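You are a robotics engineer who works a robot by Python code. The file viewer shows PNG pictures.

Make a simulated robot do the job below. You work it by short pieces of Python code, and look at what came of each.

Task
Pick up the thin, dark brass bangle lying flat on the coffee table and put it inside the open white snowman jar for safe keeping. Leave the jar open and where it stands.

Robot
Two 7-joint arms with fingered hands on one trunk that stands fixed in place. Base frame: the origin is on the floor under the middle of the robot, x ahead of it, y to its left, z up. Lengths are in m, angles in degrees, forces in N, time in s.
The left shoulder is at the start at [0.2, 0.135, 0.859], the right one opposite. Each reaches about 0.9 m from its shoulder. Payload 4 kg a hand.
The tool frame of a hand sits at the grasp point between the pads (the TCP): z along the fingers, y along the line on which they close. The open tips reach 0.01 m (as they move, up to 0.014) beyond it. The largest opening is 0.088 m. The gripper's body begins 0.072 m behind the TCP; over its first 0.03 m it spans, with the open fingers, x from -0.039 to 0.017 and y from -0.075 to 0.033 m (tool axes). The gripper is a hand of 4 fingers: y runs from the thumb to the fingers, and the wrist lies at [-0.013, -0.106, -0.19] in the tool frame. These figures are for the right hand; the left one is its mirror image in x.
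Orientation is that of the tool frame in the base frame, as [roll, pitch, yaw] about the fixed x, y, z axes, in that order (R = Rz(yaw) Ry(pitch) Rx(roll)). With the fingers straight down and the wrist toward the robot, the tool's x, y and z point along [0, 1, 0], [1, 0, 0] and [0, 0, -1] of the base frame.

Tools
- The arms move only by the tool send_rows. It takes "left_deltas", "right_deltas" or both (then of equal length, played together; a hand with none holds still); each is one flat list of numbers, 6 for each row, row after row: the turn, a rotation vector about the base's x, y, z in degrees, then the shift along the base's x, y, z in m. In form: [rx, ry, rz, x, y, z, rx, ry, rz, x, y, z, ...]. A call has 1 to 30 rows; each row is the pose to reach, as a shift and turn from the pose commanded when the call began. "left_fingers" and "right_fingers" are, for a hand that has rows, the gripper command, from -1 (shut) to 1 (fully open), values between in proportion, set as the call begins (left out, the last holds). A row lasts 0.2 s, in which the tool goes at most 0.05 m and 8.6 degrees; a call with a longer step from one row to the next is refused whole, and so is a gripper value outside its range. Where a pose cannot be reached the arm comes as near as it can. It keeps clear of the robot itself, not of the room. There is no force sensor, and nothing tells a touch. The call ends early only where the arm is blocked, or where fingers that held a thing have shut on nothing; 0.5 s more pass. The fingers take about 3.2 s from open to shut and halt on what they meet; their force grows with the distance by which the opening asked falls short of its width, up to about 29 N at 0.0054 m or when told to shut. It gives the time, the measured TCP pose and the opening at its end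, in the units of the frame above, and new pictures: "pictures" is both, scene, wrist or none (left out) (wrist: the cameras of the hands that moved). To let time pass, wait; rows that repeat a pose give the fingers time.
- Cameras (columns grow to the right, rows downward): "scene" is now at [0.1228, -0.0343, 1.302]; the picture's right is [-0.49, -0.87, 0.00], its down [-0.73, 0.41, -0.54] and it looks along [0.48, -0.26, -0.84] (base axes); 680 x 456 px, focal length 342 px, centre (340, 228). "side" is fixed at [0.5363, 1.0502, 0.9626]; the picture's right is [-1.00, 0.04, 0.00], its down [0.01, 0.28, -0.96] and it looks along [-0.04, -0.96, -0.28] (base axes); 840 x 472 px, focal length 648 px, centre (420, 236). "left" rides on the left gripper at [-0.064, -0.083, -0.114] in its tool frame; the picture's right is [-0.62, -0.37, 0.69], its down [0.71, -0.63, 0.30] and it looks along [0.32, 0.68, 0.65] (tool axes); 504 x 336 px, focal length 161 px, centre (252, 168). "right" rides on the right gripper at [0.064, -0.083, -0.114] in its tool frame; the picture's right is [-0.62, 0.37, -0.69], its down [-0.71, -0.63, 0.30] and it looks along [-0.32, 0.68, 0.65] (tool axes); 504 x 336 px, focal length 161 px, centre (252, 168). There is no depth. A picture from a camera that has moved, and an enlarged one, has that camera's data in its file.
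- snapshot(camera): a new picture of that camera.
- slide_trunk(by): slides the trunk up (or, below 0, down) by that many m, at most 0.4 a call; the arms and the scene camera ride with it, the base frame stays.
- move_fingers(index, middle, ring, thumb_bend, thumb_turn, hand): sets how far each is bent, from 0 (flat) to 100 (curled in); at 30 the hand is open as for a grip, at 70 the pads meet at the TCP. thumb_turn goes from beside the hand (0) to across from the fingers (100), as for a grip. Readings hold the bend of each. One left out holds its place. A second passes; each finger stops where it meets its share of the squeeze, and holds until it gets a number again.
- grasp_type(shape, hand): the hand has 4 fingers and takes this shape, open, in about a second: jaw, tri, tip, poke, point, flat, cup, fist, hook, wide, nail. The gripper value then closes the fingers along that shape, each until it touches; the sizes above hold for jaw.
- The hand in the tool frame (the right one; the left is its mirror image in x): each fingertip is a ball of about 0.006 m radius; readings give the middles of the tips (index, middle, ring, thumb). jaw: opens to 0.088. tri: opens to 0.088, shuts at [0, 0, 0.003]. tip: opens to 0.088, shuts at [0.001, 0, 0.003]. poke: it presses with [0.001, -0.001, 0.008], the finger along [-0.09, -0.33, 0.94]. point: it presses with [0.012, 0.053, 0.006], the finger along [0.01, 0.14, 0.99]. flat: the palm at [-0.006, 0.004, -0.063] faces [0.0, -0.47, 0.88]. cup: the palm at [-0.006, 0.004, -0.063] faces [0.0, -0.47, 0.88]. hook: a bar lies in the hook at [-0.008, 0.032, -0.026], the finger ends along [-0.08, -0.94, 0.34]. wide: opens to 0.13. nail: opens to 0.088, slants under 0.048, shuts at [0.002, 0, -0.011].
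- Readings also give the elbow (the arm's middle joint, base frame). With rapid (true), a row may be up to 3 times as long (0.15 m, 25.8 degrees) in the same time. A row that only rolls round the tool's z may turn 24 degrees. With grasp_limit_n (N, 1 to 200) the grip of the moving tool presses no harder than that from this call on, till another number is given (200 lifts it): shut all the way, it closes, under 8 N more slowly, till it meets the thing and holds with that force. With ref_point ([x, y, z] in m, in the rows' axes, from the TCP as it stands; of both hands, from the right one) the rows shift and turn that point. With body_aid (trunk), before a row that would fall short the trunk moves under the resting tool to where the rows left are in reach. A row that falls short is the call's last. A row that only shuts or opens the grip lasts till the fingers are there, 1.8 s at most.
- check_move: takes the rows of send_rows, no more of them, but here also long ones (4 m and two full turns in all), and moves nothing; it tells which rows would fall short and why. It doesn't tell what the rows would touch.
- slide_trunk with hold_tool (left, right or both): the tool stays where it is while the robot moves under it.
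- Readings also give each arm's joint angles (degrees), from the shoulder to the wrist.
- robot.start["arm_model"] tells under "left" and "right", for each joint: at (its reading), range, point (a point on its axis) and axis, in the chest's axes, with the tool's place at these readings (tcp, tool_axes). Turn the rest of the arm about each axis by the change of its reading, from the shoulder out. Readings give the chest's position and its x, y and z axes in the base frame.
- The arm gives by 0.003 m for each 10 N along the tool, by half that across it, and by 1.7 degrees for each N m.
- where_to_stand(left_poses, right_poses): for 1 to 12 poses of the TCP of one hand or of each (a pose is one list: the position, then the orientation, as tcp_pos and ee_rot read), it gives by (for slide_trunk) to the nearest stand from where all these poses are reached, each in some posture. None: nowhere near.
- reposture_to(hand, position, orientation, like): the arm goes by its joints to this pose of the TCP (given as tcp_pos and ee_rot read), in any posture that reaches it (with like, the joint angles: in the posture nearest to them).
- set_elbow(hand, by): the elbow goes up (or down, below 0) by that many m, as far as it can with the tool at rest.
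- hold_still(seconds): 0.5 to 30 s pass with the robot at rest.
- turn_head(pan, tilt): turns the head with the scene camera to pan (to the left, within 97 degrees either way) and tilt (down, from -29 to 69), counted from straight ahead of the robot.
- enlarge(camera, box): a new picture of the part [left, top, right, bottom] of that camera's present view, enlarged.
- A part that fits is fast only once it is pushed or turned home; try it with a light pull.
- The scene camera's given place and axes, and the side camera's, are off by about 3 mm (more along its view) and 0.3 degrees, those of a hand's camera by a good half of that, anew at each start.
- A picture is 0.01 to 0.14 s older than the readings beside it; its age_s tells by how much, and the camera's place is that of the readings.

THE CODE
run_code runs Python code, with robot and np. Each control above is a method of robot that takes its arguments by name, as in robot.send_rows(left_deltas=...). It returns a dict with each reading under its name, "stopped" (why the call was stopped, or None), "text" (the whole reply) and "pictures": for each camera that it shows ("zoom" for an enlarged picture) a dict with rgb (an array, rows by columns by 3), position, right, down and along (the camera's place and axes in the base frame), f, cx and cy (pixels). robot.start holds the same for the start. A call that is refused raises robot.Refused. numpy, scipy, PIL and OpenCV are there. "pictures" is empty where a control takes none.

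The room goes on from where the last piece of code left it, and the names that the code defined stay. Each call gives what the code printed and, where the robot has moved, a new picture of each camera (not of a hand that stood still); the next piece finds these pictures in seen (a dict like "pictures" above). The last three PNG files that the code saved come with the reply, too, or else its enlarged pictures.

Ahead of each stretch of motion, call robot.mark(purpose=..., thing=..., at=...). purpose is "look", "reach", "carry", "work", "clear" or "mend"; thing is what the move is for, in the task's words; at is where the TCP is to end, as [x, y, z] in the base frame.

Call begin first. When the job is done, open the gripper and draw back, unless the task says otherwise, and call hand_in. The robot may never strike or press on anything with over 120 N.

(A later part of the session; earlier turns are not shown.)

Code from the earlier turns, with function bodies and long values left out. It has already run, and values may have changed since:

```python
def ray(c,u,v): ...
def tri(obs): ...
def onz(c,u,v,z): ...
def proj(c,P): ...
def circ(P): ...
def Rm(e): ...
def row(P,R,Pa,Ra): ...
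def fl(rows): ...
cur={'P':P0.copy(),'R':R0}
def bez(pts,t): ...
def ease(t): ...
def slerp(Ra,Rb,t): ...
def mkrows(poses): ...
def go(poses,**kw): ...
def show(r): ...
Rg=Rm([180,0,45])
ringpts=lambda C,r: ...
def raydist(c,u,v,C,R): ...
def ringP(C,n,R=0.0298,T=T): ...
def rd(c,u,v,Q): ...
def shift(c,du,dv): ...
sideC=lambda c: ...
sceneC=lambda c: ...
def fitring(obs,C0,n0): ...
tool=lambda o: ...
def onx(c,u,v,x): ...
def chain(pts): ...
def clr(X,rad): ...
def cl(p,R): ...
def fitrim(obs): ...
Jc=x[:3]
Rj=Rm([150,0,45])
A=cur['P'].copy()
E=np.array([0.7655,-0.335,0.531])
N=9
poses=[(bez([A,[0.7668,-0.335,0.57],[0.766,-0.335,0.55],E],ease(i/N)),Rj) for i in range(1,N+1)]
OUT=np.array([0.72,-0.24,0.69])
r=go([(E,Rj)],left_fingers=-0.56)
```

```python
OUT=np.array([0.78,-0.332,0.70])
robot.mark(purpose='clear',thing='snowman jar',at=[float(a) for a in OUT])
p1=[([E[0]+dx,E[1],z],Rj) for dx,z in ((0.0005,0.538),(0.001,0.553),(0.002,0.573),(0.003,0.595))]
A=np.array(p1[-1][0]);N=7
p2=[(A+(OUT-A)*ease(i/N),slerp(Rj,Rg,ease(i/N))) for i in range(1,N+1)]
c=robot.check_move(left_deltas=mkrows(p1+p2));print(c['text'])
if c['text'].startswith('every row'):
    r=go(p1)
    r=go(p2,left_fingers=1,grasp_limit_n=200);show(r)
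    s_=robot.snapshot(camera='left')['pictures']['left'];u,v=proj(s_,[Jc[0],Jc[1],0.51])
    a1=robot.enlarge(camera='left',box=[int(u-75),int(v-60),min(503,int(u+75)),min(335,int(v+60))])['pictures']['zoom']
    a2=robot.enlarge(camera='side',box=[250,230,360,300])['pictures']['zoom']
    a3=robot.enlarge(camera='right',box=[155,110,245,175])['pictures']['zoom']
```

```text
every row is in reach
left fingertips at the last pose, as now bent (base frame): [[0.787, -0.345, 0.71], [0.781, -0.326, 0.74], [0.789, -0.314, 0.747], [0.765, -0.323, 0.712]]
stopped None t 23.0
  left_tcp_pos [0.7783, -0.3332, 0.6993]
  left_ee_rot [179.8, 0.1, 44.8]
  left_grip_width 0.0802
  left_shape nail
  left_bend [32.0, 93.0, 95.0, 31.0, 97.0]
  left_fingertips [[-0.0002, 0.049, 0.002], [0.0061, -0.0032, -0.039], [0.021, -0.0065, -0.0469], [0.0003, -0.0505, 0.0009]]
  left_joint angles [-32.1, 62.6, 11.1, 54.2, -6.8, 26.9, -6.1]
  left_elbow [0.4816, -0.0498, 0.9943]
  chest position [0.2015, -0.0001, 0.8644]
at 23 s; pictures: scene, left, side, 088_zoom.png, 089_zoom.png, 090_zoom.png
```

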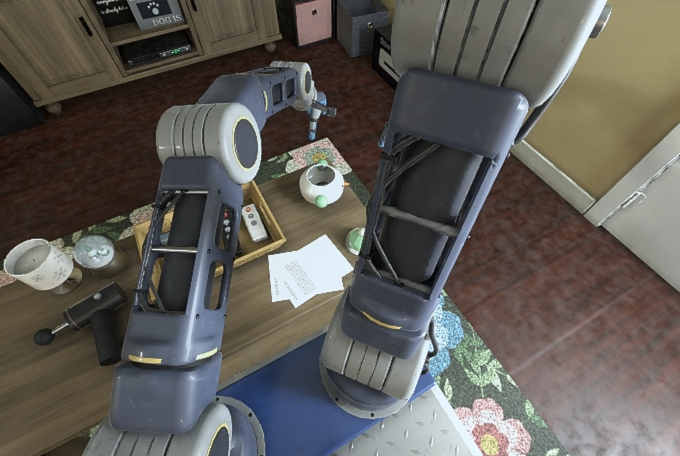

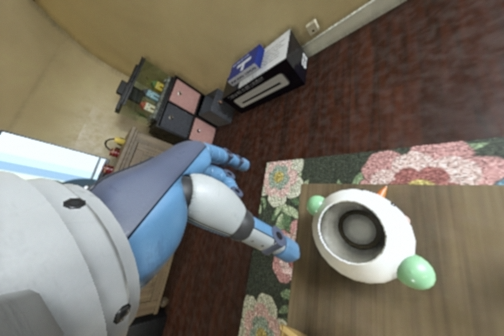

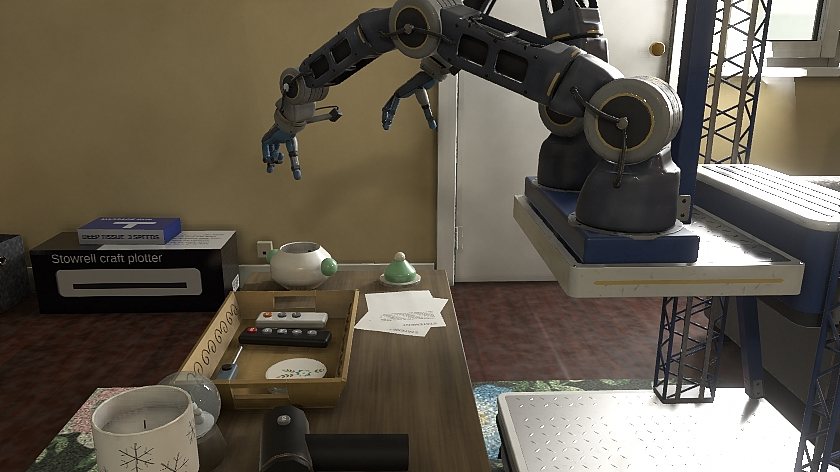

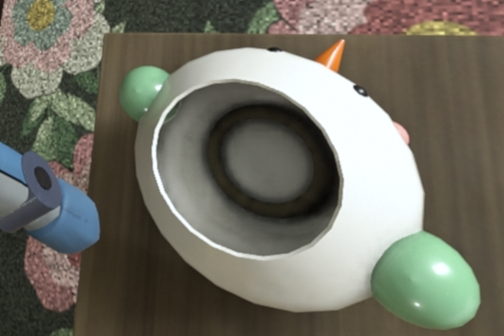

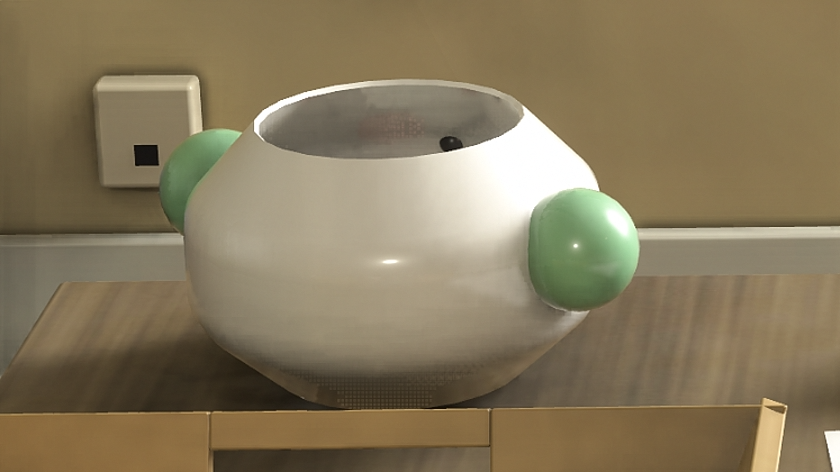

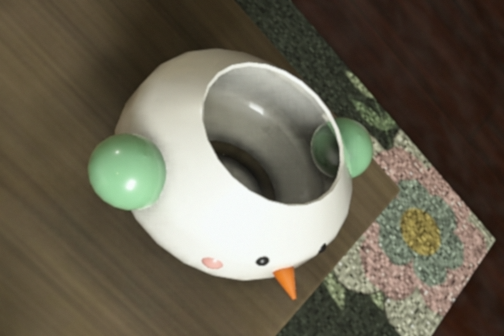

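Request:
hand_in()

```text
Handed in.
```

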